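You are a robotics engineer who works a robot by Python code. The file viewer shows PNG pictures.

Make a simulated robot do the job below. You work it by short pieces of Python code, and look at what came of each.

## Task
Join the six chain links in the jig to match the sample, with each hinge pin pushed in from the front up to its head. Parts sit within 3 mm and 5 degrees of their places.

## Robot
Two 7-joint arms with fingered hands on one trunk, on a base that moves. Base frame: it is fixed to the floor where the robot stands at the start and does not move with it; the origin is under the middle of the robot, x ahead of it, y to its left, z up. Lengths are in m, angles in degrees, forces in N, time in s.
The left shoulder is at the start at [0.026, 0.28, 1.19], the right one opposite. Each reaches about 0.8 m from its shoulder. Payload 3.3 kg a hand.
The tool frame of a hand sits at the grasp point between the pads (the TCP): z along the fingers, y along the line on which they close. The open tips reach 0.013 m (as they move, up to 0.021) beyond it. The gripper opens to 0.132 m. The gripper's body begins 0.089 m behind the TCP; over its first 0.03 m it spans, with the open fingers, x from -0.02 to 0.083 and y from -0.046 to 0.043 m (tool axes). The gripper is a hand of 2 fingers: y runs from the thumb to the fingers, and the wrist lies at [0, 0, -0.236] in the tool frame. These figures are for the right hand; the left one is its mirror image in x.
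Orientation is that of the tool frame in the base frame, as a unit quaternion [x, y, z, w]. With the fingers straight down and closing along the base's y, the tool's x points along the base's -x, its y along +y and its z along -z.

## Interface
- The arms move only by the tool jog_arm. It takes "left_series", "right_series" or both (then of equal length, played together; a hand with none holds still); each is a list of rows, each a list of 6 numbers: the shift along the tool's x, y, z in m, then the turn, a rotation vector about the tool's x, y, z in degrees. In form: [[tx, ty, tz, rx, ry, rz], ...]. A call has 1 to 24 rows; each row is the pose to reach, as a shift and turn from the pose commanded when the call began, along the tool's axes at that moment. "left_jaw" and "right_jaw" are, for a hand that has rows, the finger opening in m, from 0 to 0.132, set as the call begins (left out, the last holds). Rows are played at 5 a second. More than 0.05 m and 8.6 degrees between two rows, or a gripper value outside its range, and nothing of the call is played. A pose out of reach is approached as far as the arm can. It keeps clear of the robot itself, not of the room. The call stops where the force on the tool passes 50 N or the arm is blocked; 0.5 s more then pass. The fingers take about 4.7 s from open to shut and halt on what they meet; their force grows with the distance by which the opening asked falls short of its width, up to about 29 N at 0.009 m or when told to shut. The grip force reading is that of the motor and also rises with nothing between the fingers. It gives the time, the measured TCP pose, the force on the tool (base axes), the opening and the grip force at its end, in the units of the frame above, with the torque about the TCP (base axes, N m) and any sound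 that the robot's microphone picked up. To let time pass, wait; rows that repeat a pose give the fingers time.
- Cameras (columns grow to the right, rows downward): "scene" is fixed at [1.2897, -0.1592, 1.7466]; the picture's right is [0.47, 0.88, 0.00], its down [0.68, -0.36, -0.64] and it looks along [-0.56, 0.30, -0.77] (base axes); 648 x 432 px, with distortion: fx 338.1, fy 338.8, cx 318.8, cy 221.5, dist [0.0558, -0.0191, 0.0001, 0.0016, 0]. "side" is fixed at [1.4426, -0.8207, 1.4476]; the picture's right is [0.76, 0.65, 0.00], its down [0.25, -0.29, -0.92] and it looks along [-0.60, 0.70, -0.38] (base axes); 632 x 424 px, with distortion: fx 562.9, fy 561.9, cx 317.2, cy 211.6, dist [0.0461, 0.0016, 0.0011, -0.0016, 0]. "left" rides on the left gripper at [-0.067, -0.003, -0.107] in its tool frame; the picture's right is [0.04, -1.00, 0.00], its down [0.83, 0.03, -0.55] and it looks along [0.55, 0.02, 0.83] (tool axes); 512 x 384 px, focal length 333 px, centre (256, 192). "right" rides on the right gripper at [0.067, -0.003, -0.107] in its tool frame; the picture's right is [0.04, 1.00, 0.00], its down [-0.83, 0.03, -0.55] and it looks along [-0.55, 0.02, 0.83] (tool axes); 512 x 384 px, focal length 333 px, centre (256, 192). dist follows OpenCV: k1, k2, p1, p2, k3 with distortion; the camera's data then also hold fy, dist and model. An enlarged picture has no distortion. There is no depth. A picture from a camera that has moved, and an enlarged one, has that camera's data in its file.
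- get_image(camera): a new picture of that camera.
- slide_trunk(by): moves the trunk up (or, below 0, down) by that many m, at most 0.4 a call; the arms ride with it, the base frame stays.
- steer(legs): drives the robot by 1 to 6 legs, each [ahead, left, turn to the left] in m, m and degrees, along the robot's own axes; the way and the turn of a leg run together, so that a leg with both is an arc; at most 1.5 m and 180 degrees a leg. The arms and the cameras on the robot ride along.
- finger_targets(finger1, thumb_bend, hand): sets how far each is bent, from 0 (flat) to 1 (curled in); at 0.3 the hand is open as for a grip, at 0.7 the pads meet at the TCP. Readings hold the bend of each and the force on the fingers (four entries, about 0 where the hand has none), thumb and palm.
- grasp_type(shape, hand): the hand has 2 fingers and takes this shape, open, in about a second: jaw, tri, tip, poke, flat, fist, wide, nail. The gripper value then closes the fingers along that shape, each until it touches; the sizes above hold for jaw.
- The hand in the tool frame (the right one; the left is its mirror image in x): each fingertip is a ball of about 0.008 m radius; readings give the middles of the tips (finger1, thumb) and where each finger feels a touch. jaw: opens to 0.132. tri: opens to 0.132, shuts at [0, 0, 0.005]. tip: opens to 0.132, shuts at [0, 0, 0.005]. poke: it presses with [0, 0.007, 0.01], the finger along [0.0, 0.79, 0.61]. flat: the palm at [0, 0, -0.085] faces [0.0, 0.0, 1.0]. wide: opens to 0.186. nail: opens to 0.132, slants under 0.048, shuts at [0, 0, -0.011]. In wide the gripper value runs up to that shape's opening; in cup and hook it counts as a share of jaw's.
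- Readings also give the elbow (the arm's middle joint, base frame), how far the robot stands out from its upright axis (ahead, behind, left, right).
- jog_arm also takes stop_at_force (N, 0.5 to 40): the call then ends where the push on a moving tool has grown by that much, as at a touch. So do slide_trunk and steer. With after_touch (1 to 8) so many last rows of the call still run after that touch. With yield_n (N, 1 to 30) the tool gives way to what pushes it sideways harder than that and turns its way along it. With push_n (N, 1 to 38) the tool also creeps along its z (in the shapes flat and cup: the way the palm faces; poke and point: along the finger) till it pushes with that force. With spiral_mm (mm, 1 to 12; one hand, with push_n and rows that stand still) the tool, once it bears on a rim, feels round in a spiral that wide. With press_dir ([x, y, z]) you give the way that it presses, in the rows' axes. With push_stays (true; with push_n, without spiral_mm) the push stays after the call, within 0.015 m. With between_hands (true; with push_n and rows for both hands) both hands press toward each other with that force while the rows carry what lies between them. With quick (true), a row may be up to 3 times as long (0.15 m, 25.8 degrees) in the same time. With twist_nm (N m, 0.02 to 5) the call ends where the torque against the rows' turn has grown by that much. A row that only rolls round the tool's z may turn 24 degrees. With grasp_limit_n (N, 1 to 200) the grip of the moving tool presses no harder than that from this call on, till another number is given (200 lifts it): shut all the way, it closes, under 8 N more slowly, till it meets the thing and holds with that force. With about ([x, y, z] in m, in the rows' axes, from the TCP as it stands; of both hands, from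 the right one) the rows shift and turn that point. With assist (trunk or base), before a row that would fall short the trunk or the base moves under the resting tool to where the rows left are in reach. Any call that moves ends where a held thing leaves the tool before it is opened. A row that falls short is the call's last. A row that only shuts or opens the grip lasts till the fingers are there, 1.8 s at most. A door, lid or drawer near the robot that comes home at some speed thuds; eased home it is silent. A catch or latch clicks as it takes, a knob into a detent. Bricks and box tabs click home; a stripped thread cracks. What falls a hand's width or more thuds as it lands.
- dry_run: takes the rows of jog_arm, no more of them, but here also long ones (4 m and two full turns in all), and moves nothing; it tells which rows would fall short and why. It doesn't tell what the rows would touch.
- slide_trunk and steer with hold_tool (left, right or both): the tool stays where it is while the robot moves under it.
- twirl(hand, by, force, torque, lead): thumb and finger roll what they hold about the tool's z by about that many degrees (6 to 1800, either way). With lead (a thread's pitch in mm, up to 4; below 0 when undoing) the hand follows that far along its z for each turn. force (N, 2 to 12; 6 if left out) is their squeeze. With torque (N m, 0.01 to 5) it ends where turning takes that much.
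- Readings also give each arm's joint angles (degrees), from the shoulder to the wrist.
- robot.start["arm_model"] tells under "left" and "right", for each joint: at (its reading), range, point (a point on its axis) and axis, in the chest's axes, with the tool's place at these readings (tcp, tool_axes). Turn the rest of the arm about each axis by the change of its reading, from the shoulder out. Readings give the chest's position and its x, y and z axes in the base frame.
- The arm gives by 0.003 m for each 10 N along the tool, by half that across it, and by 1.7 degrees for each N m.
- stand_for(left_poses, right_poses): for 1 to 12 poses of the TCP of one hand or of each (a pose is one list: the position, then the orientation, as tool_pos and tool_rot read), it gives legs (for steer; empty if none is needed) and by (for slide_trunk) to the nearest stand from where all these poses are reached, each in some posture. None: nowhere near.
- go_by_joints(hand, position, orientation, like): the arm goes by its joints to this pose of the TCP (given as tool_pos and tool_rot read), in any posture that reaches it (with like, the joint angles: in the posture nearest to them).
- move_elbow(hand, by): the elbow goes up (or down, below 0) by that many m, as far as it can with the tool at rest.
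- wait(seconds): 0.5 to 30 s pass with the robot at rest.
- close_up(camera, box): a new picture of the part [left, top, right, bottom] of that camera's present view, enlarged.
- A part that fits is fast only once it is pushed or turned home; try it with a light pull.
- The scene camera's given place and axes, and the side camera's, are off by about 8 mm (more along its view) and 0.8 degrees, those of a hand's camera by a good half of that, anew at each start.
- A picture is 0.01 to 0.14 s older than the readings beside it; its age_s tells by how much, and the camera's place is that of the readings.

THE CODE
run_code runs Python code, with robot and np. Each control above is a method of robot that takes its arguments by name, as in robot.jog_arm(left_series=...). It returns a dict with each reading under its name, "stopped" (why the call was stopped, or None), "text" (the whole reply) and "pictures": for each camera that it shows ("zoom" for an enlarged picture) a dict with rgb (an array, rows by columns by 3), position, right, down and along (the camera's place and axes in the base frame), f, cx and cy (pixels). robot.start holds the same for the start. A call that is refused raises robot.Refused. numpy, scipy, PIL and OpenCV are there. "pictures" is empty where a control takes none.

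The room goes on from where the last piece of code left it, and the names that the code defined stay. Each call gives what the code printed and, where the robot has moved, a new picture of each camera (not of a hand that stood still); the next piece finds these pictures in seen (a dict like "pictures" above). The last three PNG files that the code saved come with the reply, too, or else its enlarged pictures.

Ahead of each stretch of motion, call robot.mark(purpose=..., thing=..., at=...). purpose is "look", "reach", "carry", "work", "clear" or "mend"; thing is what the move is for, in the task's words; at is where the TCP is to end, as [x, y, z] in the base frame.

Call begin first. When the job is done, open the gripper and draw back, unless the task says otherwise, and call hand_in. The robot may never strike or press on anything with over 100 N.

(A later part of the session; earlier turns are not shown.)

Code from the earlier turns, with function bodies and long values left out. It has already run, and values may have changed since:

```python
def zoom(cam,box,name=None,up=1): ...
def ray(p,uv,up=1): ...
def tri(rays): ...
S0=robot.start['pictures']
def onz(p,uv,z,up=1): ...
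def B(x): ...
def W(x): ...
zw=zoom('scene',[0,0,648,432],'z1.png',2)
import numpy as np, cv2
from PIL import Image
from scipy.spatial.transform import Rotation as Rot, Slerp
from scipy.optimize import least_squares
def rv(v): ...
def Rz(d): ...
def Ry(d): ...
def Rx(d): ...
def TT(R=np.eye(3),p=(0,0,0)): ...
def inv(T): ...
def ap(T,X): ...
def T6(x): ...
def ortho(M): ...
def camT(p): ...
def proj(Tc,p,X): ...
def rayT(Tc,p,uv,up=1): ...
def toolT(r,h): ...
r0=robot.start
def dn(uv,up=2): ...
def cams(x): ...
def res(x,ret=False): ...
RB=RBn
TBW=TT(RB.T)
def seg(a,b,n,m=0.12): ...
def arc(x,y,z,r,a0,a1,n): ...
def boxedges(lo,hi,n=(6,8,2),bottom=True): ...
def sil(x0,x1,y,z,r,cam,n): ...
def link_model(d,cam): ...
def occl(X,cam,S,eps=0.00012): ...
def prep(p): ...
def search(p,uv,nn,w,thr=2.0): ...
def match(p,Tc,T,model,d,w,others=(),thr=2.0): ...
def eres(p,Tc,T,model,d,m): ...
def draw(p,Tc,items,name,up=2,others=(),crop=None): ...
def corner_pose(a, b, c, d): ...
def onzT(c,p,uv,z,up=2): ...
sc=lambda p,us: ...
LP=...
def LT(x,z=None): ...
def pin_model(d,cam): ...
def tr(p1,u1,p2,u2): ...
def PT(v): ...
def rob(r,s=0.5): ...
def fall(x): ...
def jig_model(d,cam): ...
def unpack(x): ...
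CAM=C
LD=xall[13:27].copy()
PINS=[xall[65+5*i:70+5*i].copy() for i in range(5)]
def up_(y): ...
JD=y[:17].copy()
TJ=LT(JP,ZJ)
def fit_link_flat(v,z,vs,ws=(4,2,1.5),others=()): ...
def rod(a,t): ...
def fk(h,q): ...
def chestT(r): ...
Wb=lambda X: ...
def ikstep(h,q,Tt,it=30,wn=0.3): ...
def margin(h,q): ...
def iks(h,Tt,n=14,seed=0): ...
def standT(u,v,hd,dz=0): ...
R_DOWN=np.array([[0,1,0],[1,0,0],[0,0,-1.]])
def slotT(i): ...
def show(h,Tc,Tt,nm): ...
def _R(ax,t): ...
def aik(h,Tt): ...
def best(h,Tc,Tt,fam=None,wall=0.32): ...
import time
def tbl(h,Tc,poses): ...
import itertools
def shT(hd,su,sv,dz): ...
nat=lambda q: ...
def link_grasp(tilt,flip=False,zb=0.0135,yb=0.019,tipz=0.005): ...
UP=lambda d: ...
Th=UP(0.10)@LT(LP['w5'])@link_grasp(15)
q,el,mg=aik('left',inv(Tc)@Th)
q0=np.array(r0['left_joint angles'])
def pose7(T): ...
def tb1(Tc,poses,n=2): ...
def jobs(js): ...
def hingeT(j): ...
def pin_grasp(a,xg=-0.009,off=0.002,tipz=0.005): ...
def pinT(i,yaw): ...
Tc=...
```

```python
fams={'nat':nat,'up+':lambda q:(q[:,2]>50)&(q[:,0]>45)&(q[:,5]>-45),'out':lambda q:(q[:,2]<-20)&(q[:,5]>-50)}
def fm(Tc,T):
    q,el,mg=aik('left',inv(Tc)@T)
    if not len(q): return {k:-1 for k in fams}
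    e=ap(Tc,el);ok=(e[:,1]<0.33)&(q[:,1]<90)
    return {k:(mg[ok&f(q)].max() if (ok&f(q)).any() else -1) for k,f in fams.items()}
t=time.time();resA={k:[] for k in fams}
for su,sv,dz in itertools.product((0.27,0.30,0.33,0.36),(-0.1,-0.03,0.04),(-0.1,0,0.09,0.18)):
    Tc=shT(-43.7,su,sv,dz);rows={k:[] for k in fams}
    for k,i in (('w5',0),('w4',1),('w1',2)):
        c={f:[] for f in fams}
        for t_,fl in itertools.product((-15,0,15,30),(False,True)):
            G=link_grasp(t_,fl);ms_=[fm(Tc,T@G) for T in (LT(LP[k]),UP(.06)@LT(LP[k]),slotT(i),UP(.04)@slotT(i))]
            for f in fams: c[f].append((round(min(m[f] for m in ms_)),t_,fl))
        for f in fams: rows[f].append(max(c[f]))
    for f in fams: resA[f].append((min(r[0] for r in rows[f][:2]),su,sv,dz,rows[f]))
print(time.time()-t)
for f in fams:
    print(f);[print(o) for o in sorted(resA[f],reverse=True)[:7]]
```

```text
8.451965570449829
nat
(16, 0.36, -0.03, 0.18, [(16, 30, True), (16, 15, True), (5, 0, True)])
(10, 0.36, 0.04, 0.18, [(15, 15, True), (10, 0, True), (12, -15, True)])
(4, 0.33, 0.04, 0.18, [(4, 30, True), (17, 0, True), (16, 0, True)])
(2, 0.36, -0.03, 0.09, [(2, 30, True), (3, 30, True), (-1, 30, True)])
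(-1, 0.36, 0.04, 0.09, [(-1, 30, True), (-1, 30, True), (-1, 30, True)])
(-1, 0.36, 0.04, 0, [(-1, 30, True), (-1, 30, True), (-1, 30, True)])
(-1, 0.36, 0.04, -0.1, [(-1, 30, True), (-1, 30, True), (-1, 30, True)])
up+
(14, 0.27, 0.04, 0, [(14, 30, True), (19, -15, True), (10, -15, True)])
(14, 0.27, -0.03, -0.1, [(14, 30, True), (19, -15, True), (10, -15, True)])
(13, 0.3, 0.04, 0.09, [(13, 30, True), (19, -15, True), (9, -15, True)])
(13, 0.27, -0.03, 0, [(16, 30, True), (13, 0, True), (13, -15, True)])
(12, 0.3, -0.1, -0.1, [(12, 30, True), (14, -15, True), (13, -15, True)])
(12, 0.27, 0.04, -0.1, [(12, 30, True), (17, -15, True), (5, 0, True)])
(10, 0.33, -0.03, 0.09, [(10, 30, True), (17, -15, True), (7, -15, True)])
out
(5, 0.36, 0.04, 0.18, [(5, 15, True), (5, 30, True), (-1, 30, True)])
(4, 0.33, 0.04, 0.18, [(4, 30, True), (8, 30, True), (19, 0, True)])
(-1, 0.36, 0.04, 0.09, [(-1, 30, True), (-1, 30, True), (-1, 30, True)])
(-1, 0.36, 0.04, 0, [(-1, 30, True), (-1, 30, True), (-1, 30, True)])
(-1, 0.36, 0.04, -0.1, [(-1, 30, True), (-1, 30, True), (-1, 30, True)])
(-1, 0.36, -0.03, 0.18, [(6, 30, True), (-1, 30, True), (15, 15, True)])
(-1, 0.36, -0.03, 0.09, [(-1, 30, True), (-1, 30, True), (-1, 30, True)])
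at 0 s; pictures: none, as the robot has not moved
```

```python
lib7=r'''
H='left'
ODO=np.eye(4)   # reported bench frame -> true bench frame
last=None;LOG=[]
def tool(r=None): return ODO@toolT(r or last,H)
def tobase(p): return [round(float(v),4) for v in ap(inv(TBW)@inv(ODO),p)]
def mark(purpose,thing,T): robot.mark(purpose=purpose,thing=thing,at=tobase(T[:3,3] if np.ndim(T)==2 else T))
def force(r=None): return RB.T@np.array((r or last)[H+'_force'])
def rec(r,show=True):
    global last
    last=r;LOG.append({k:v for k,v in r.items() if k!='pictures'})
    if show:
        print('t',r['t'],'stop:',r['stopped'],'| tcp',tool()[:3,3],'F',force().round(1),'w',r[H+'_grip_width'],'gf',r[H+'_gripper_force'],'q',np.round(r[H+'_joint angles']).astype(int),'chest z',r['chest position'][2])
        extra=[l for l in r['text'].split('\n') if l.split(':')[0] not in robot.start and not l.startswith('at ')]
        if extra: print('   ',extra)
    return r
'''
exec(lib7)
last=r0
mark('reach','chain link',tool()[:3,3]+RB.T@[0.225,0,0])
r=rec(robot.steer(legs=[[0.225,0,0]]))
r=rec(robot.slide_trunk(by=0.15,hold_tool='left'));print(r['text'])
```

```text
t 2.6 stop: None | tcp [0.6372 0.0233 1.0679] F [ 0.2  0.1 -0.7] w 0.132 gf 0.0 q [ 142  -14   93  131   60   42 -128] chest z 1.1902
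t 5.3 stop: None | tcp [0.637  0.0235 1.0674] F [-0.2 -1.2  0. ] w 0.132 gf 0.1 q [ 120   -2  109  136   57    9 -131] chest z 1.3403
t: 5.3
left_tool_pos: [0.444, 0.4573, 1.0674]
left_tool_rot: [0.0, 1.0, 0.0, -0.002]
left_force: [0.7, -1.0, 0.0]
left_torque: [-0.01, 0.0, -0.02]
left_grip_width: 0.132
left_gripper_force: 0.1
left_shape: jaw
left_bend: [0.3, 0.3]
left_finger forces: [0.1, 0.0, 0.0, 0.0, 0.0, 0.1]
left_fingertips: [[-0.0003, 0.0741, 0.0053], [-0.0002, -0.0748, 0.005]]
left_joint angles: [120.0, -2.4, 109.4, 135.5, 56.6, 9.0, -130.6]
left_elbow: [0.5093, 0.2974, 1.4785]
right_tool_pos: [0.4835, -0.1239, 1.29]
right_tool_rot: [-0.001, 1.0, -0.002, -0.001]
right_force: [0.7, -0.2, -0.8]
right_torque: [0.0, 0.04, 0.01]
right_grip_width: 0.132
right_gripper_force: 0.1
right_shape: jaw
right_bend: [0.3, 0.3]
right_finger forces: [0.0, 0.1, 0.0, 0.1, 0.1, 0.0]
right_fingertips: [[-0.0001, 0.0738, 0.0044], [-0.0002, -0.0748, 0.0049]]
right_joint angles: [140.9, 16.7, -87.4, 114.2, -83.3, 51.2, 101.8]
right_elbow: [0.4325, -0.338, 1.5621]
trunk travel left (down, up): [-0.622, 0.139]
robot x, y, heading: [0.2282, 0.0007, 0.1]
stands out: [0.358, 0.283, 0.541, 0.388]
chest position: [0.2335, 0.0014, 1.3403]
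chest axes: [[1.0, 0.0031, -0.0063], [-0.0031, 1.0, -0.0008], [0.0063, 0.0008, 1.0]]
at 5 s; pictures: scene, right, left, side
```

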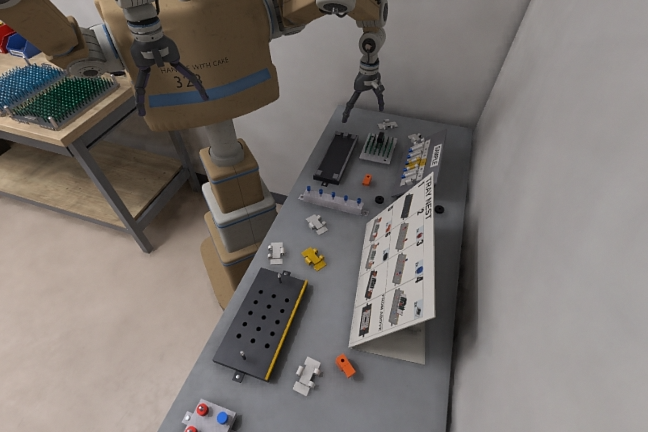

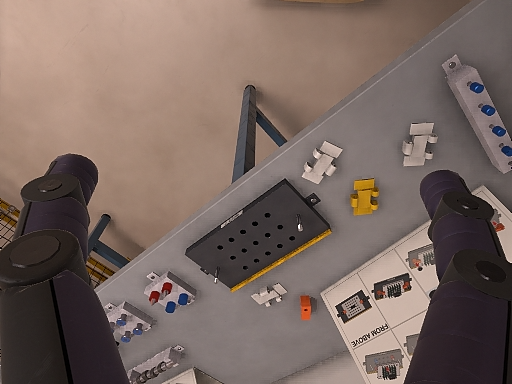

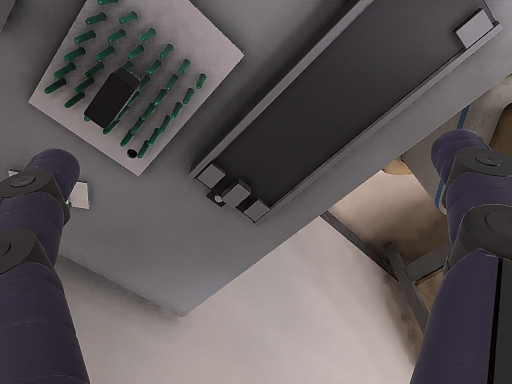

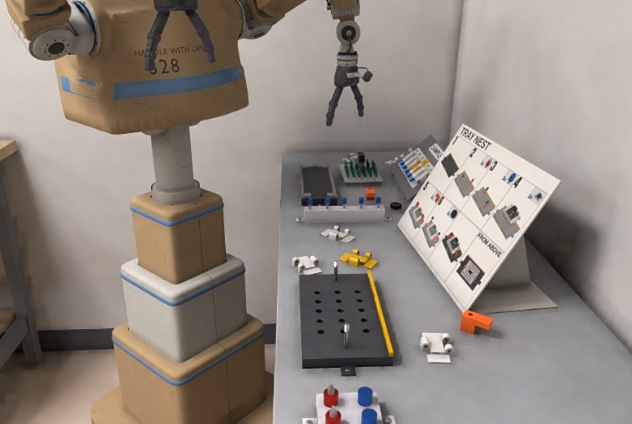

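```python
lib8=r'''
def zoomat(cam,X,half=(45,35)):
    p=S0[cam];Y=ap(inv(CAM[cam]),X);x,y=Y[:2]/Y[2];r2=x*x+y*y;k=p['dist'];s=1+k[0]*r2+k[1]*r2*r2
    u=p['cx']+p['f']*x*s;v=p['cy']+p['fy']*y*s
    return zoom(cam,[max(u-half[0],0),max(v-half[1],0),u+half[0],v+half[1]])
def handpic(box=None):
    p=dict(robot.get_image(camera=H)['pictures'][H] if box is None else zoom(H,box));p['cx']-=0.5;p['cy']-=0.5;return p
def fit6(T0,model,d,vs,ws=(5,3,1.5),others=(),prior=None,free=(0,1,2,3,4,5),thr=1.5):
    # vs: (picture, camera pose, scale of the search width)
    x=np.zeros(len(free));free=list(free)
    def mk(x):
        v=np.zeros(6);v[free]=x;return T0@T6(v)
    for w in ws:
        ms=[match(v[0],v[1],mk(x),model,d,w*(v[2] if len(v)>2 else 1),others,thr) for v in vs]
        def f(x):
            r=[rob(eres(v[0],v[1],mk(x),model,d,m)/(v[2] if len(v)>2 else 1),max(0.5,w/4)) for v,m in zip(vs,ms)]
            if prior is not None: r.append(0.3*x/np.array(prior)[free])
            return np.concatenate(r)
        s=least_squares(f,x,x_scale=np.array([1e-3]*3+[1e-2]*3)[free],max_nfev=12);x=s.x
    return mk(x),[(round(float(np.median(abs(eres(v[0],v[1],mk(x),model,d,m)))),2) if len(m[0]) else None,len(m[0])) for v,m in zip(vs,ms)]
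def ball_model(d,cam):
    r,side=d;D=np.linalg.norm(cam);n=cam/D;e1=np.array([0,0,1.])-n[2]*n;e1/=np.linalg.norm(e1);e2=np.cross(n,e1)
    a=np.radians(np.linspace(-85,85,40))[:,None];u=np.cos(a)*e1+np.sin(a)*e2
    X=n*r*r/D+u*r*np.sqrt(1-r*r/D/D);Tg=-np.sin(a)*e1+np.cos(a)*e2
    return X,Tg,[('s',np.array([0,side*0.009,0.]),0.0075)]
def p6(T): return np.r_[T[:3,3]*1000,np.degrees(Rot.from_matrix(T[:3,:3]).as_rotvec())].round(2)
def fingers(r=None,T=None):
    r=r or last;S=[]
    for t,s in zip(r[H+'_fingertips'],(1,-1)):
        t=np.array(t);b=np.array([0,s*0.035,-0.08])
        for u in np.linspace(0,1,14): S.append(('s',t+(b-t)*u+[0,s*0.008*np.sin(np.pi*u),0],0.0095+0.010*min(u*2.5,1)))
    return (tool(r) if T is None else T,S)
'''
exec(lib8)
hp=handpic();HE0=inv(toolT(last,H))@TBW@camT(hp);print(HE0)
Tt=tool();ps={c:zoomat(c,Tt[:3,3]) for c in CAM}
tips=[];ims=[]
for t,sd in zip(last['left_fingertips'],(1,-1)):
    for rad in (0.008,0.0085,0.009):
        Tb,e=fit6(Tt@TT(p=t),ball_model,(rad,sd),[(ps[c],CAM[c]) for c in CAM],(8,4,2,1.5),free=(0,1,2));print(sd,rad,(Tb[:3,3]-ap(Tt,t))*1000,e)
        if rad==0.0085: tips.append((Tb,ball_model,(rad,sd)))
Image.fromarray(np.vstack([draw(ps[c],CAM[c],tips,None,2)[200:650,:1260] for c in CAM])).save('z1.png')
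Tcam=Tt@HE0
Tj,e=fit6(TJ,jig_model,JD,[(hp,Tcam)],(10,8,5,3,1.5),[fingers()]);print(p6(inv(TJ)@Tj),e)
draw(hp,Tcam,[(Tj,jig_model,JD)],'z2.png',2.5,[fingers()])
print('HE err',p6(inv(Tcam)@TJ@inv(Tj)@Tcam))
```

```text
[[ 0.039   0.833   0.5519 -0.0672]
 [-0.9992  0.0321  0.0221 -0.0024]
 [ 0.0007 -0.5524  0.8336 -0.1066]
 [ 0.      0.      0.      1.    ]]
1 0.008 [-0.1446  3.295  -0.2152] [(0.16, 36), (0.18, 40)]
1 0.0085 [-0.0768  3.546   0.3295] [(0.28, 37), (0.34, 40)]
1 0.009 [-0.1094  3.9797  0.8156] [(0.49, 37), (0.42, 38)]
-1 0.008 [-0.0432  3.3716 -0.727 ] [(0.26, 23), (0.19, 22)]
-1 0.0085 [-0.3452  3.2768 -0.1998] [(0.26, 24), (0.24, 23)]
-1 0.009 [-0.6661  3.3867  0.249 ] [(0.23, 24), (0.26, 24)]
[ -2.22   0.38 -16.33   0.9   -3.79  -0.31] [(0.27, 334)]
HE err [-20.33  -6.05 -12.97  -1.98   2.96   1.6 ]
at 5 s; pictures: z1.png, z2.png
```

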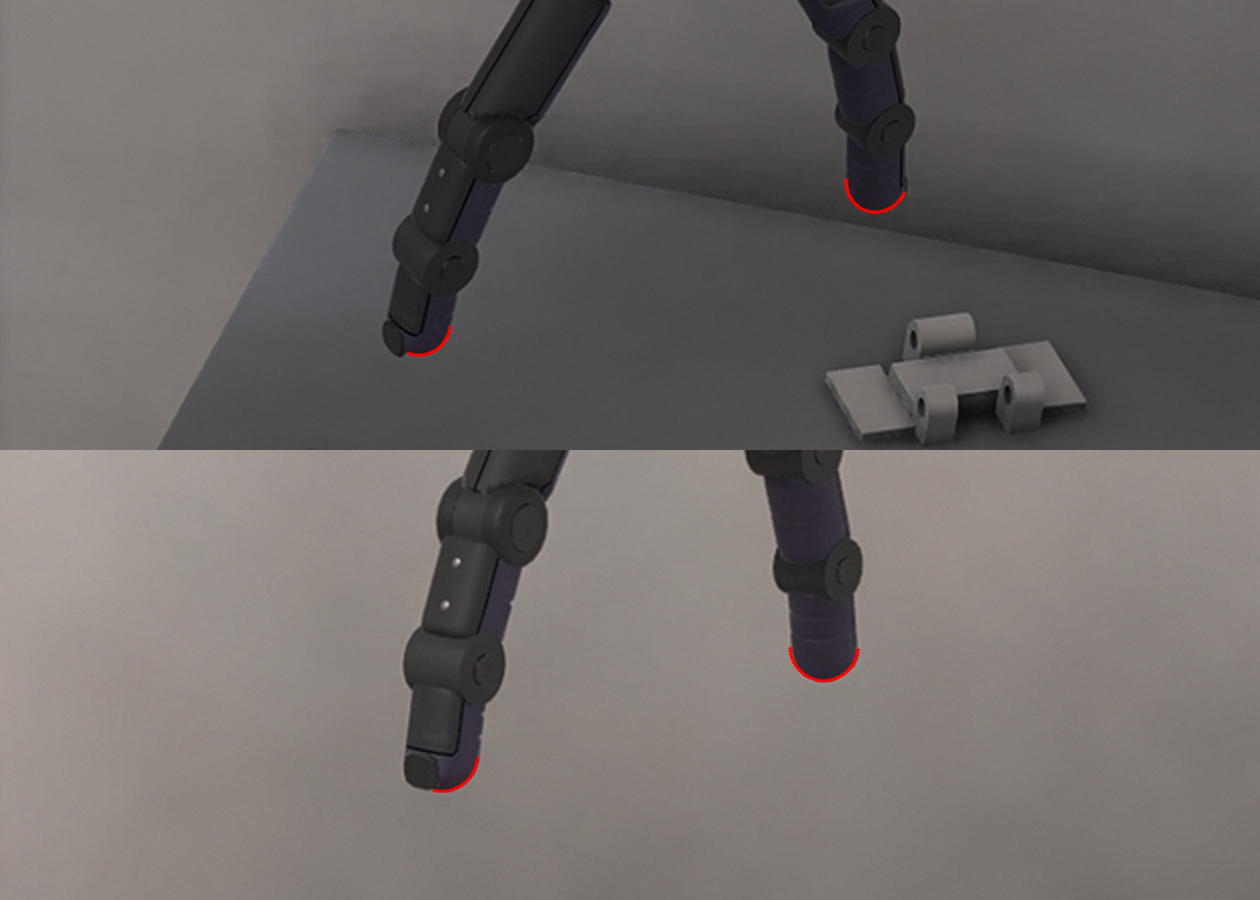

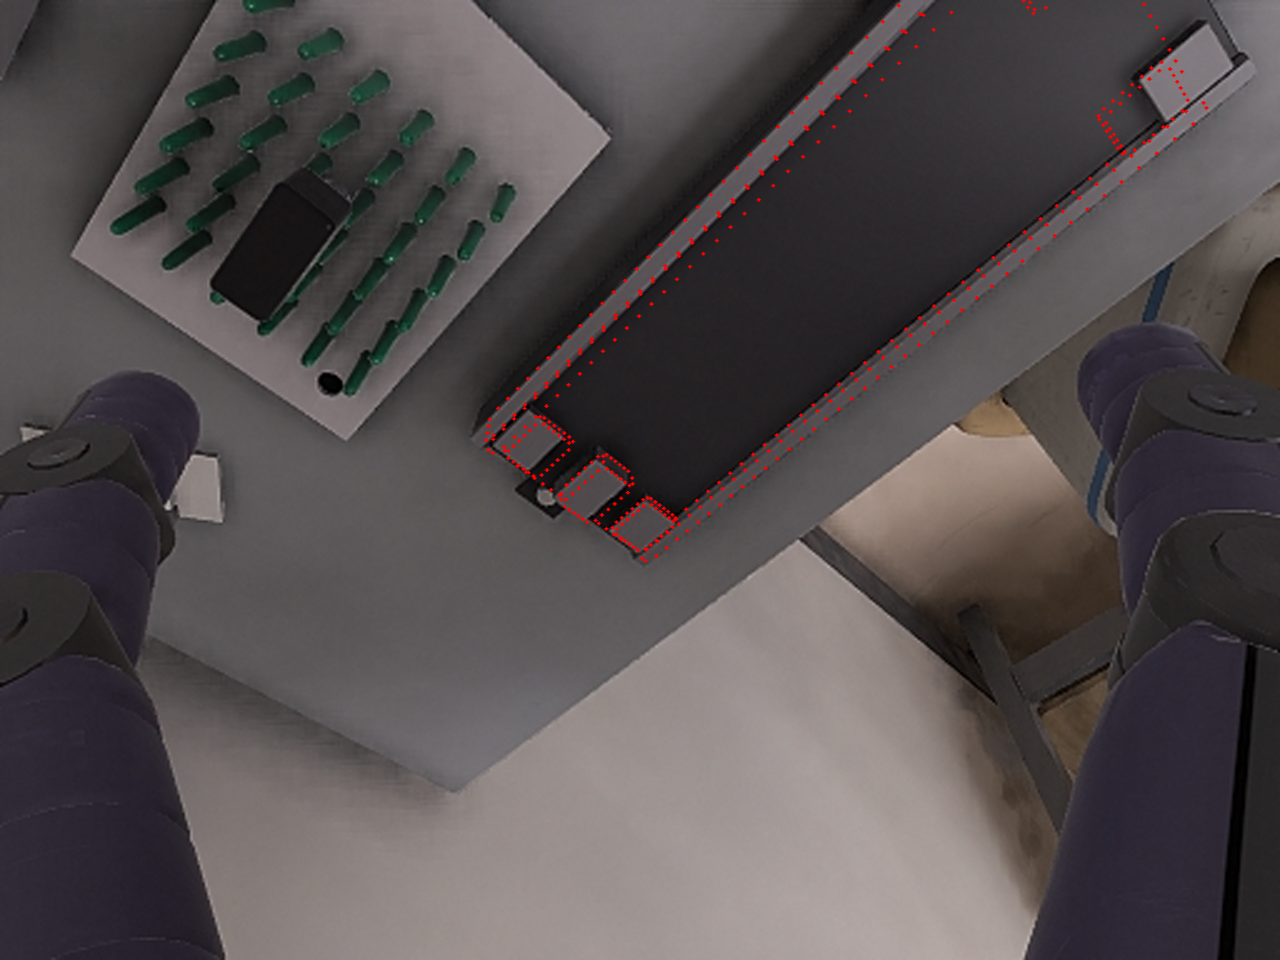

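```python
ODO=TT(p=[-0.0003,0.0034,0]);Tt=tool()
X=np.r_[ap(TJ,np.array([[-23,138.3,4.9],[-23,114.5,4.9],[-42,114.5,4.9],[-42,138.3,4.9],[42,138.3,4.9],[42,114.5,4.9],[23,114.5,4.9],[23,138.3,4.9],[-23,-114.5,4.9],[-42,-114.5,4.9],[-42,-138.5,4.9],[-23,-138.5,4.9]])/1000),ap(Tt,last['left_fingertips'])]
uv=dn([(610,528),(645,501),(673,522),(640,553),(495,443),(530,415),(560,440),(527,470),(1140,80),(1167,122),(1232,68),(1205,22),(141,424),(1143,385)],2.5)
s=least_squares(lambda x:(proj(Tt@HE0@T6(x),hp,X)-uv).ravel(),np.zeros(6),loss='soft_l1');print(p6(T6(s.x)),s.fun.round(1))
x=s.x
hz=[handpic(b) for b in ([170,130,330,250],[352,0,512,120],[230,0,390,120])]
hb=[handpic(b) for b in ([0,120,128,216],[384,100,512,196])]
RAD=(0.0081,0.0088)
def items(x):
    Tc=Tt@HE0@T6(x)
    return [(p,Tc,TJ,jig_model,JD) for p in hz]+[(p,Tc,Tt@TT(p=t),ball_model,(rd,sd)) for p,t,rd,sd in zip(hb,last['left_fingertips'],RAD,(1,-1))]
for w in (6,4,2):
    ms=[match(*u,w*(1 if i<3 else 3)) for i,u in enumerate(items(x))]
    x=least_squares(lambda x:np.concatenate([rob(eres(*u,m)*(1 if i<3 else 0.3),1) for i,(u,m) in enumerate(zip(items(x),ms))]),x,x_scale=1e-3).x
print(p6(T6(x)),[round(float(np.median(abs(eres(*u,m)))),2) for u,m in zip(items(x),ms)])
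HE=HE0@T6(x);print(HE)
it=items(x);ims=[draw(u[0],u[1],[u[2:]],None,1.5) for u in it]
Image.fromarray(np.vstack([np.hstack(ims[:2]),np.hstack(ims[3:])])).save('z1.png')
CAL=[dict(r=LOG[-1],hz=hz,hb=hb,ps=ps)]
```

```text
[-0.07  4.35  6.16 -0.41  0.43  0.46] [-1.1  1.2 -0.2 -0.7  1.   0.6 -0.7  0.3 -1.3  0.9 -0.6 -2.5  1.7 -1.3  0.1  0.6 -1.   0.4 -0.7  0.9  1.6 -0.5  1.7 -0.8  0.5  0.1 -0.3 -0.2]
[ 0.09  4.39  6.78 -0.4   0.44  0.54] [0.3, 0.33, 0.39, 0.6, 0.64]
[[ 0.0425  0.8287  0.5581 -0.0598]
 [-0.999   0.0414  0.0146 -0.0022]
 [-0.011  -0.5582  0.8297 -0.1033]
 [ 0.      0.      0.      1.    ]]
at 5 s; pictures: z1.png
```

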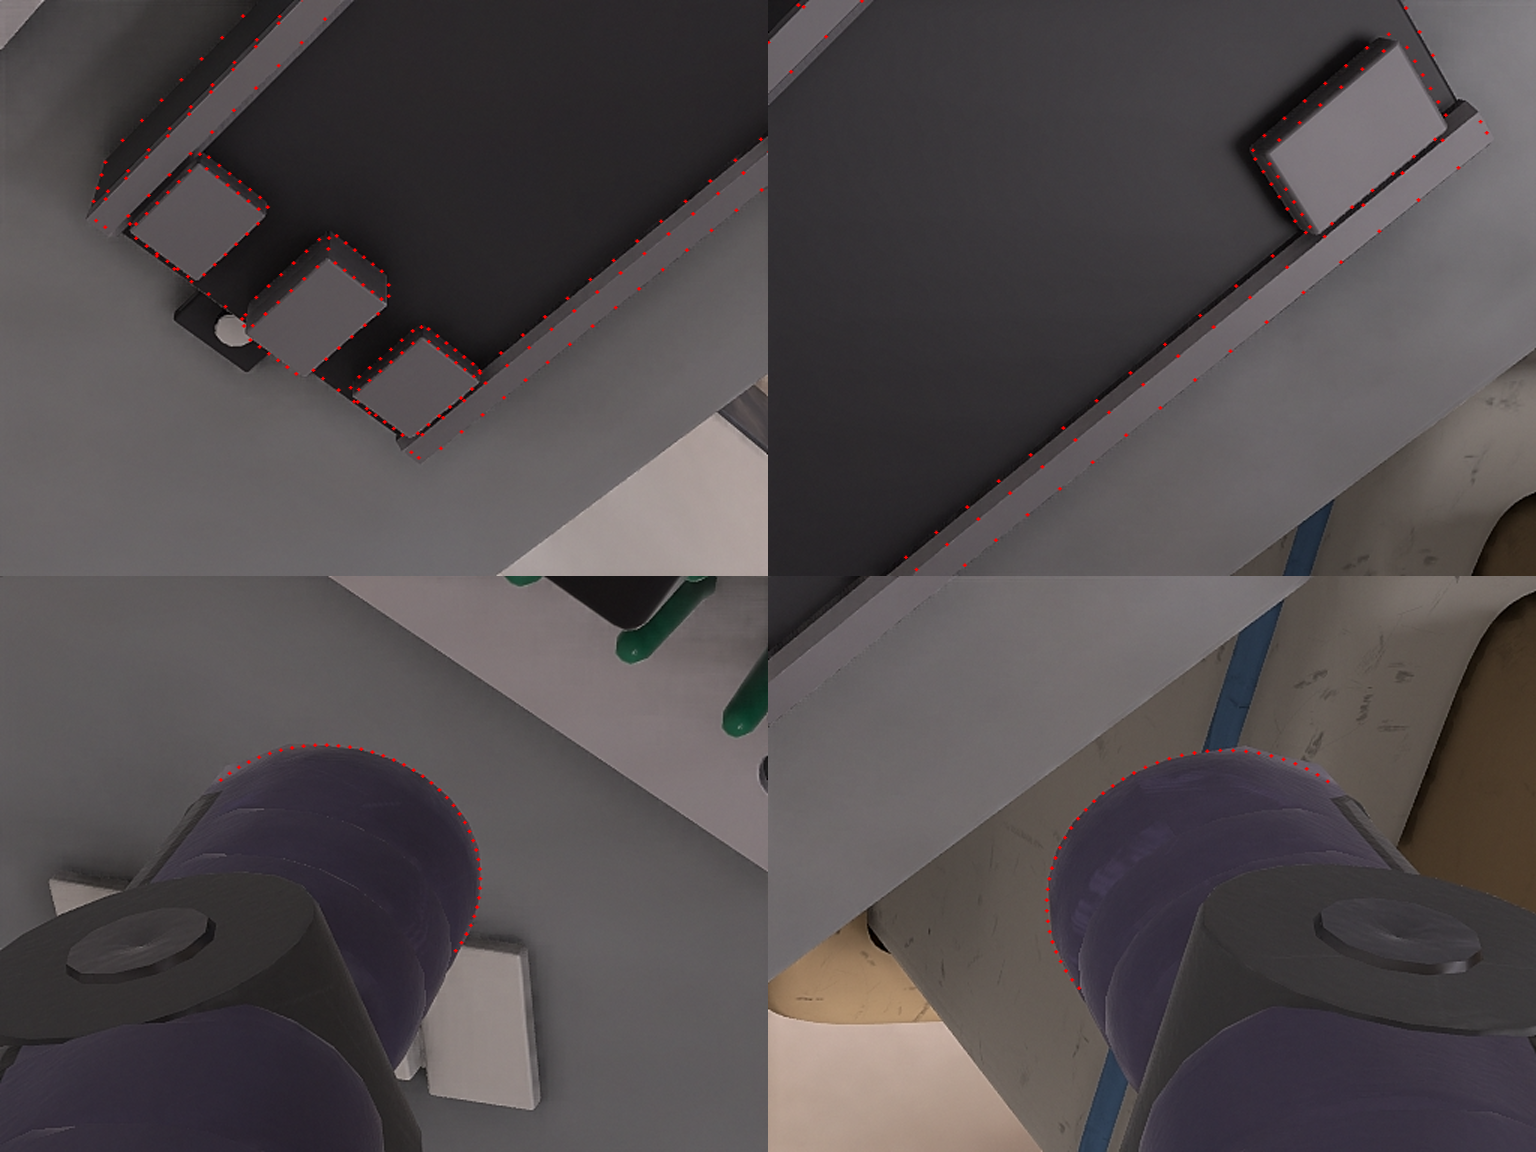

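```python
lib9=r'''
from scipy.interpolate import BSpline
def rel_rows(T0,Ts):
    return [[float(v) for v in np.r_[(inv(T0)@T)[:3,3],np.degrees(Rot.from_matrix((inv(T0)@T)[:3,:3]).as_rotvec())]] for T in Ts]
def path(T0,T1,via=(),rspan=(0,1),step=0.03,rstep=7.5,nmin=2,viaR=None,n=None):
    c=np.array([T0[:3,3]]+[np.array(v,float) for v in via]+[T1[:3,3]]);k=min(2,len(c)-1)
    kn=np.r_[np.zeros(k),np.linspace(0,1,len(c)-k+1),np.ones(k)];Pp=BSpline(kn,c,k)(np.linspace(0,1,400))
    s=np.r_[0,np.cumsum(np.linalg.norm(np.diff(Pp,axis=0),axis=1)+1e-9)];u=np.clip((s/s[-1]-rspan[0])/(rspan[1]-rspan[0]),0,1);u=0.6*u+0.4*u*u*(3-2*u)
    Rs=Rot.from_matrix([T0[:3,:3]]+list(viaR or [])+[T1[:3,:3]]);an=np.r_[0,np.cumsum((Rs[:-1].inv()*Rs[1:]).magnitude()+1e-9)]
    sl=Slerp(an/an[-1],Rs);cost=np.r_[0,np.cumsum(np.maximum(np.diff(s)/step,np.diff(u)*np.degrees(an[-1])/rstep))]
    n=n or max(nmin,int(np.ceil(cost[-1]+(2 if cost[-1]>1.5 else 1))))
    w=np.minimum(1,np.minimum(np.arange(1,n+1),np.arange(n,0,-1))/3.);ct=np.cumsum(w)/w.sum()*cost[-1]
    return [TT(sl(np.clip(np.interp(t,cost,u),0,1)).as_matrix(),[np.interp(t,cost,Pp[:,i]) for i in range(3)]) for t in ct]
def dry(Ts):
    if len(Ts)>24: Ts=[Ts[int(i)] for i in np.linspace(0,len(Ts)-1,24).round()]
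    print(robot.dry_run(**{H+'_series':rel_rows(tool(),Ts)})['text'])
CMD=None
def play(Ts,jaw=None,base=None,show=True,**kw):
    global CMD
    T0=tool() if base is None else base
    for i in range(0,len(Ts),24):
        a={H+'_series':rel_rows(T0,Ts[i:i+24])}
        if jaw is not None and i==0: a[H+'_jaw']=float(jaw)
        r=rec(robot.jog_arm(**a,**kw),show);T0=Ts[i:i+24][-1];CMD=T0
        if r['stopped']: CMD=None;break
    if show: print('    off aim',((tool()[:3,3]-Ts[-1][:3,3])*1000).round(2),np.degrees(Rot.from_matrix(tool()[:3,:3]@Ts[-1][:3,:3].T).as_rotvec()).round(2),'tips',np.array(r[H+'_fingertips']).ravel()*1000)
    return r
'''
exec(lib9)
Tc=chestT(last);q0=np.array(last['left_joint angles'])
G5=link_grasp(12);Tg=LT(LP['w5'])@G5
Th=Tg.copy();Th[:3,3]=[0.815,0.225,1.0]
q,el,mg=aik('left',inv(Tc)@Th)
for i in np.argsort(q[:,6])[::3]:
    if q[i,1]<90 and mg[i]>12 and q[i,2]>0:
        pts=np.array([(Tc@fk('left',q0+(q[i]-q0)*s)[0])[:3,3] for s in np.linspace(0,1,21)])
        print(q[i].round(0),round(mg[i]),'len',np.linalg.norm(np.diff(pts,axis=0),axis=1).sum().round(2),pts.min(0).round(2),pts.max(0).round(2))
Ts=path(tool(),UP(0.03)@Tg,via=[Tg[:3,3]+[-0.01,0,0.17]]);print(len(Ts));dry(Ts+[Tg])
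tb1(Tc,[('pick',Tg)],3)
```

```text
[124.  45. 127.  85.  21.  19. 129.] 20 len 0.28 [0.64 0.03 1.  ] [0.82 0.22 1.07]
[121.  43. 125.  84.  25.  18. 132.] 22 len 0.28 [0.64 0.03 1.  ] [0.82 0.22 1.07]
[114.  40. 119.  83.  37.  15. 139.] 28 len 0.28 [0.64 0.03 1.  ] [0.82 0.22 1.07]
[108.  38. 115.  81.  45.  12. 145.] 27 len 0.28 [0.64 0.03 1.  ] [0.82 0.22 1.07]
[102.  36. 111.  79.  54.   8. 150.] 22 len 0.28 [0.64 0.03 1.  ] [0.82 0.22 1.07]
[ 95.  35. 105.  77.  62.   3. 156.] 16 len 0.28 [0.64 0.03 1.  ] [0.82 0.22 1.07]
[ 91.  34. 101.  76.  67.  -1. 159.] 13 len 0.28 [0.64 0.03 1.  ] [0.82 0.22 1.07]
16
every row is in reach
left fingertips at the last pose, as now bent (base frame): [[0.52, 0.765, 0.865], [0.371, 0.765, 0.865]]
pick           [ 25  36  56  44  27 -74 -90] 41 | [ 12  49  45  36 -42 -66 -18] 34 | [  58   70 -110   36  -42   19   72] 34
at 5 s; pictures: scene, side
```

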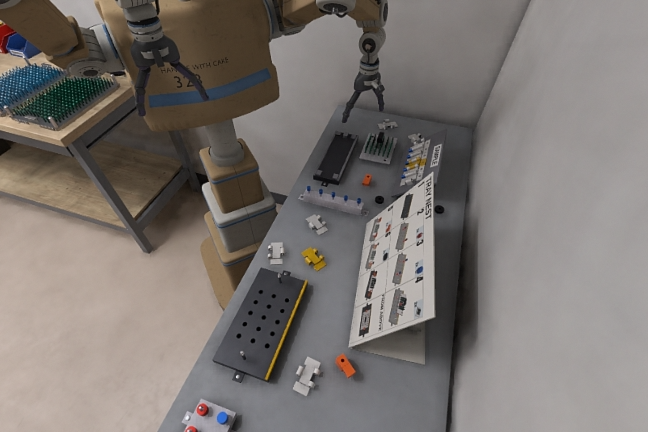

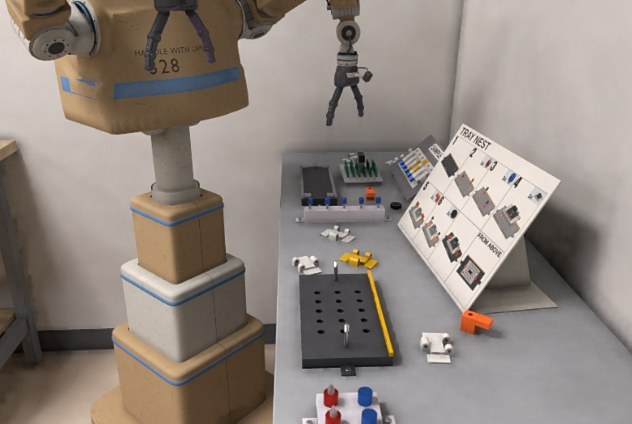

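```python
Ts=path(tool(),UP(0.03)@Tg,via=[Tg[:3,3]+[-0.01,0,0.17]],n=18)
mark('reach','white chain link beside the sample',Tg)
r=play(Ts,jaw=0.056)
print(r['text'])
```

```text
t 9.5 stop: None | tcp [0.8511 0.2468 0.8971] F [ 0.4 -0.1 -0.2] w 0.0561 gf 0.0 q [  61   47  103   30   65  -15 -164] chest z 1.3398
    ["left joints allow a turn about the tool's z of: [190.0, -360.0]"]
    off aim [-0.29  0.51 -1.15] [-0.32  0.12  0.08] tips [  0.2  35.7   5.4   0.5 -36.2   5.2]
t: 9.5
left_tool_pos: [0.447, 0.7644, 0.8971]
left_tool_rot: [0.705, 0.702, 0.073, -0.071]
left_force: [0.3, 0.2, -0.2]
left_torque: [0.0, -0.02, 0.01]
left_grip_width: 0.0561
left_gripper_force: 0.0
left_shape: jaw
left_bend: [0.54, 0.53]
left_finger forces: [0.1, 0.0, 0.0, 0.1, 0.1, 0.1]
left_fingertips: [[0.0002, 0.0357, 0.0054], [0.0005, -0.0362, 0.0052]]
left_joint angles: [61.3, 46.6, 102.6, 30.0, 65.2, -14.7, -163.9]
left_elbow: [0.4039, 0.5087, 1.2483]
right_tool_pos: [0.4838, -0.1243, 1.2902]
right_tool_rot: [-0.001, 1.0, -0.002, -0.001]
right_force: [1.4, 0.2, -0.4]
right_torque: [0.02, -0.03, 0.02]
right_grip_width: 0.132
right_gripper_force: 0.1
right_shape: jaw
right_bend: [0.3, 0.3]
right_finger forces: [0.1, 0.0, 0.0, 0.0, 0.1, 0.0]
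right_fingertips: [[-0.0001, 0.0738, 0.0044], [-0.0002, -0.0748, 0.0049]]
right_joint angles: [140.9, 17.2, -87.5, 114.3, -83.5, 51.2, 101.4]
right_elbow: [0.4313, -0.3388, 1.5622]
left joints allow a turn about the tool's z of: [190.0, -360.0]
trunk travel left (down, up): [-0.622, 0.139]
robot x, y, heading: [0.2282, 0.0007, 0.1]
stands out: [0.3, 0.283, 0.777, 0.388]
chest position: [0.2327, 0.0021, 1.3398]
chest axes: [[1.0, 0.0031, -0.0061], [-0.0031, 1.0, -0.0022], [0.0061, 0.0022, 1.0]]
at 10 s; pictures: scene, left, side
```

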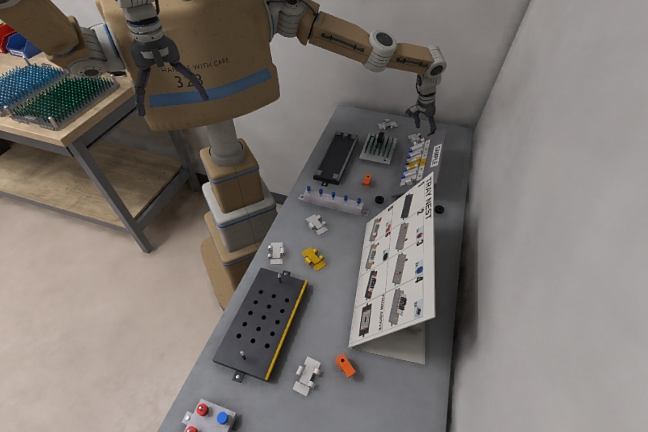

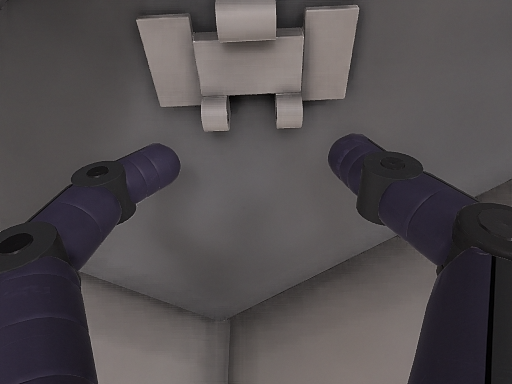

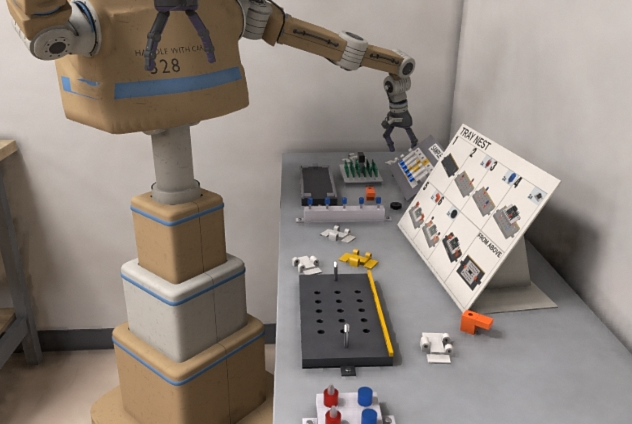

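```python
lib10=r'''
def handbox(Xtool,pad=12):
    p=dict(f=333.1,cx=256,cy=192);uv=proj(HE,p,Xtool);lo=uv.min(0)-pad;hi=uv.max(0)+pad
    w=min(max(hi[0]-lo[0],(hi[1]-lo[1])*4/3,88),512);w=4*int(np.ceil(w/4));h=w*3//4;c=(lo+hi)/2
    l=int(np.clip(c[0]-w/2,0,512-w));t=int(np.clip(c[1]-h/2,0,384-h));return [l,t,l+w,t+h]
LC=np.array([[x,y,z] for x in (-.042,.042) for y in (-.026,.026) for z in (0,.015)])
def see_link(T0,name='z1.png',ws=(14,8,4,2),free=(0,1,2,3,4,5),others=(),prior=(.004,.004,.004,.03,.03,.03)):
    Tt=tool();p=handpic(handbox(ap(inv(Tt)@T0,LC)));o=[fingers()]+list(others)
    T,e=fit6(T0,link_model,LD,[(p,Tt@HE)],ws,o,prior,free)
    im=draw(p,Tt@HE,[(T,link_model,LD)],name,2,o);print('link fit',e,'vs guess',p6(inv(T0)@T))
    return T
'''
exec(lib10)
T5=see_link(LT(LP['w5']))
print(p6(inv(T5)@tool()),ap(inv(T5)@tool(),last['left_fingertips'])*1000)
```

```text
link fit [(0.26, 226)] vs guess [-0.29 -1.06 -0.23 -0.26  0.27  0.32]
[  -0.38   18.97   47.56 -121.38 -120.96  -13.14] [[ 35.3569  20.1356  42.5658]
 [-36.5414  20.69    42.3174]]
at 10 s; pictures: z1.png
```

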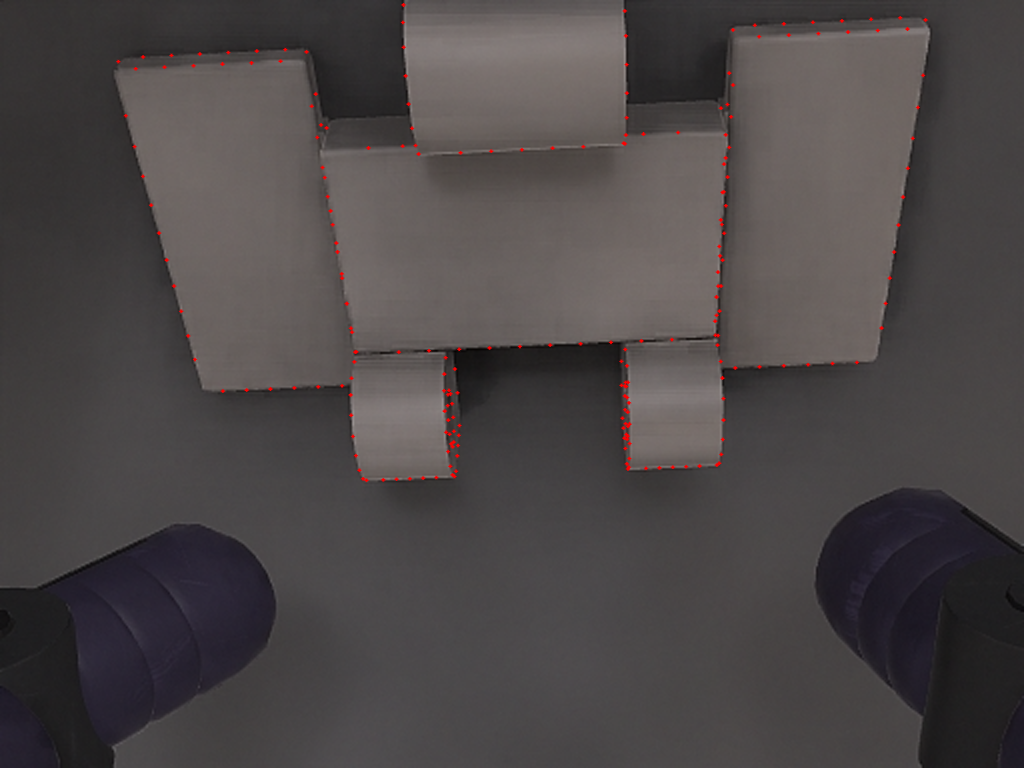

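```python
def flatten(T,z=None):
    yaw=np.degrees(np.arctan2(T[1,0],T[0,0]));c=ap(T,[0,0.005,0.008]);R=Rz(yaw);p=c-R@[0,0.005,0.008]
    if z is not None: p[2]=z
    return TT(R,p)
Tg=flatten(T5)@link_grasp(12,zb=0.0134,yb=0.0185,tipz=0.0053)
r=play(path(tool(),Tg,n=4),stop_at_force=5)
r=play([tool()]*2,jaw=0.0,grasp_limit_n=15)
print(r['text'])
```

```text
t 11.3 stop: None | tcp [0.851  0.2461 0.8699] F [-1.2 -0.1 -0.2] w 0.0561 gf 0.1 q [  54   49  101   18   60  -17 -152] chest z 1.3393
    ["left joints allow a turn about the tool's z of: [180.0, -360.0]"]
    off aim [0.94 0.7  1.71] [ 0.37 -0.11 -0.12] tips [  0.2  35.7   5.4   0.5 -36.2   5.2]
t 13.0 stop: None | tcp [0.8509 0.2458 0.8699] F [ 0.  -0.1  0.7] w 0.0379 gf 15.1 q [  54   49  101   18   60  -17 -152] chest z 1.3393
    ['left_mean force: [-0.02, -0.12, -0.15]', 'left_touch: [[-0.0005, 0.0234, 0.0052], [0.0005, -0.021, 0.0052]]', 'right_mean force: [0.02, -0.08, 0.02]', "left joints allow a turn about the tool's z of: [180.0, -360.0]"]
    off aim [-0.07 -0.21  0.  ] [-0.12  0.11  0.  ] tips [  0.3  26.5   4.2  -0.3 -25.7   3.8]
t: 13.0
left_tool_pos: [0.4475, 0.7636, 0.8699]
left_tool_rot: [0.704, 0.702, 0.074, -0.076]
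left_force: [0.1, -0.1, 0.7]
left_mean force: [-0.02, -0.12, -0.15]
left_torque: [-0.02, 0.0, 0.01]
left_grip_width: 0.0379
left_gripper_force: 15.1
left_shape: jaw
left_bend: [0.59, 0.59]
left_finger forces: [16.3, 0.1, 0.0, 0.0, 15.2, 0.0]
left_fingertips: [[0.0003, 0.0265, 0.0042], [-0.0003, -0.0257, 0.0038]]
left_touch: [[-0.0005, 0.0234, 0.0052], [0.0005, -0.021, 0.0052]]
left_joint angles: [54.0, 48.7, 101.4, 17.8, 60.2, -16.9, -151.7]
left_elbow: [0.3844, 0.5152, 1.2309]
right_tool_pos: [0.4836, -0.1242, 1.2902]
right_tool_rot: [-0.001, 1.0, -0.002, 0.0]
right_force: [-0.8, 0.2, -1.6]
right_mean force: [0.02, -0.08, 0.02]
right_torque: [-0.01, 0.01, 0.01]
right_grip_width: 0.132
right_gripper_force: 0.1
right_shape: jaw
right_bend: [0.3, 0.3]
right_finger forces: [0.0, 0.0, 0.0, 0.1, 0.0, 0.1]
right_fingertips: [[-0.0001, 0.0738, 0.0044], [-0.0002, -0.0748, 0.0049]]
right_joint angles: [141.0, 17.1, -87.5, 114.2, -83.5, 51.3, 101.4]
right_elbow: [0.4313, -0.3388, 1.5622]
left joints allow a turn about the tool's z of: [180.0, -360.0]
trunk travel left (down, up): [-0.622, 0.139]
robot x, y, heading: [0.2282, 0.0007, 0.1]
stands out: [0.299, 0.283, 0.776, 0.388]
chest position: [0.2326, 0.0021, 1.3393]
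chest axes: [[1.0, 0.0031, -0.006], [-0.0031, 1.0, -0.0022], [0.006, 0.0022, 1.0]]
at 13 s; pictures: scene, left, side
```

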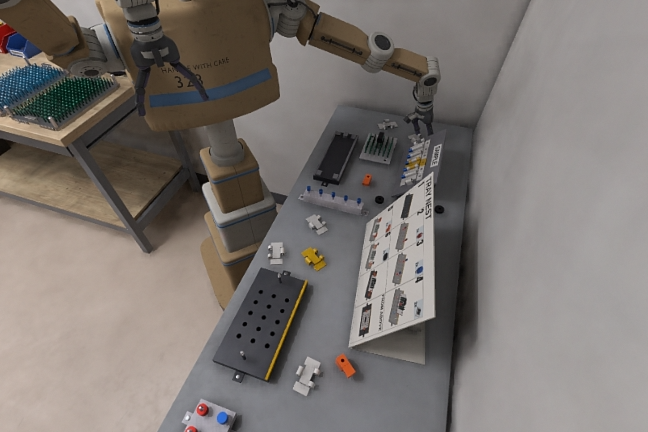

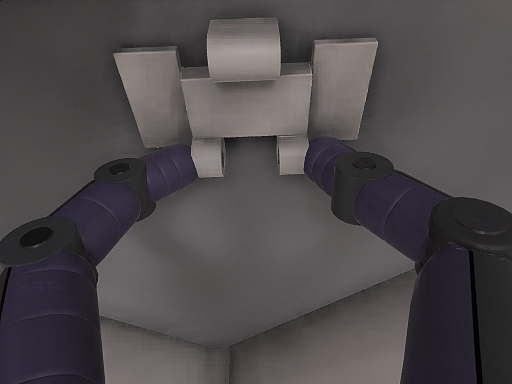

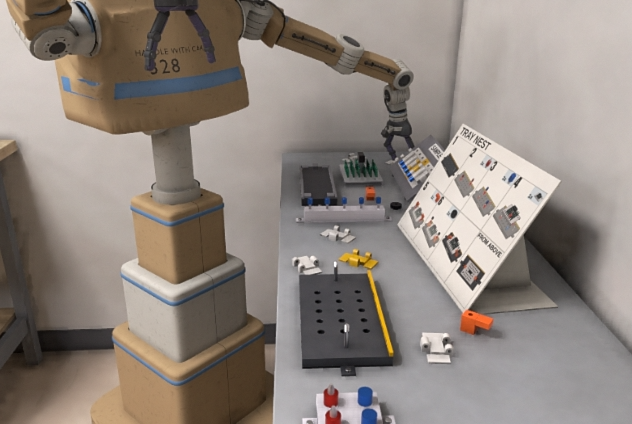

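```python
T5b=see_link(T5)
print(ap(inv(T5b)@tool(),last['left_fingertips'])*1000,ap(inv(T5b)@tool(),last['left_touch'])*1000)
G_in=inv(tool())@T5b
p=zoomat('scene',tool()[:3,3]);Image.fromarray(p['rgb'][120:320,180:470]).resize((1160,800),Image.BICUBIC).save('z2.png')
```

```text
link fit [(0.22, 190)] vs guess [ 1.2   0.08  1.43  0.93 -0.01 -0.38]
[[ 25.4262  19.7677  14.6032]
 [-26.7706  18.8697  14.8025]] [[ 22.3304  19.1697  13.4594]
 [-22.0737  19.9537  13.5968]]
at 13 s; pictures: z1.png, z2.png
```

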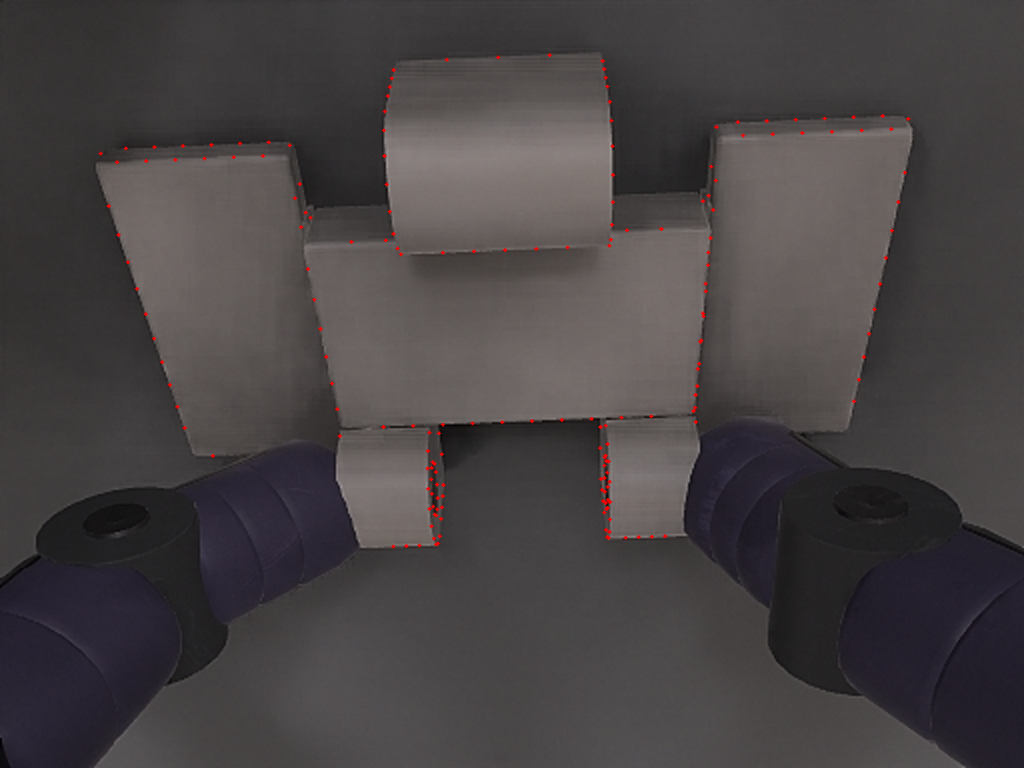

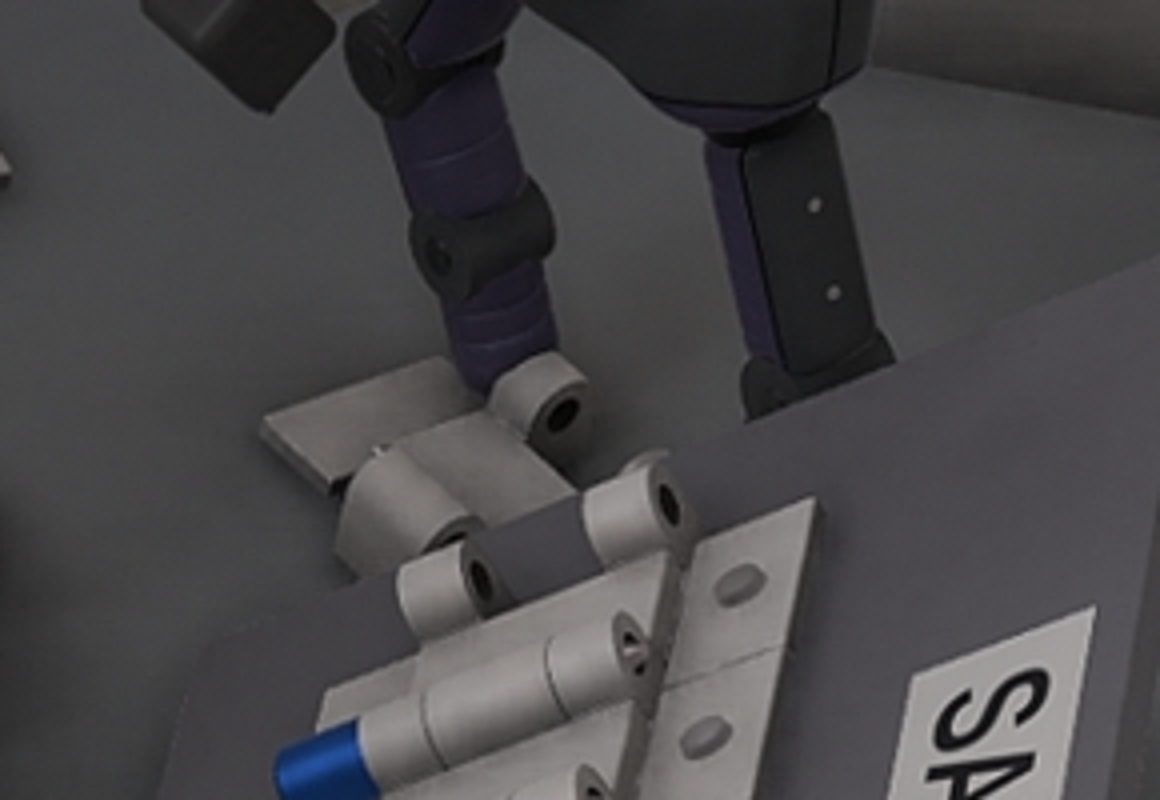

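```python
mark('carry','white chain link to the first place in the jig',slotT(0)@inv(G_in))
r=rec(robot.slide_trunk(by=0.10))
T=see_link(tool()@G_in);G_in=inv(tool())@T
print(p6(T))
Th=UP(0.022)@slotT(0)@inv(G_in)
Ts=path(tool(),Th,via=[[0.62,0.24,0.965],Th[:3,3]+[0.005,0.01,0.025]]);print(len(Ts));dry(Ts+[slotT(0)@inv(G_in)])
tb1(chestT(last),[('hover',Th),('slot',slotT(0)@inv(G_in))],4)
```

```text
t 14.7 stop: None | tcp [0.8512 0.2468 0.969 ] F [-0.3 -0.1  0.6] w 0.0379 gf 15.0 q [  39   39   65   32   52  -57 -122] chest z 1.4388
    ['left_touch: [[-0.0002, 0.0232, 0.0052], [0.0003, -0.021, 0.0037]]']
link fit [(0.25, 203)] vs guess [ 0.26  3.1  -2.88 12.26  0.24  0.29]
[841.58 235.06 947.29  12.58  -4.45 -43.67]
14
every row is in reach
left fingertips at the last pose, as now bent (base frame): [[0.33, 0.49, 0.888], [0.293, 0.454, 0.887]]
hover          [  35   87 -112  113  -14  -25  141] 30 | [-38  85 -33 113 -20 -26 138] 27 | [-16  -6  44 110  66 -99 -66] 16 | [  15  -12  110  109  -72 -100    6] 10
slot           [-29  80 -41 108 -21 -25 135] 35 | [ -9  -9  52 103  69 -93 -78] 14 | [-41  30  31 103 -71 -45 101] 13 | [  5 -12  98 103 -70 -93  15] 10
at 15 s; pictures: scene, right, left, side, z1.png
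```

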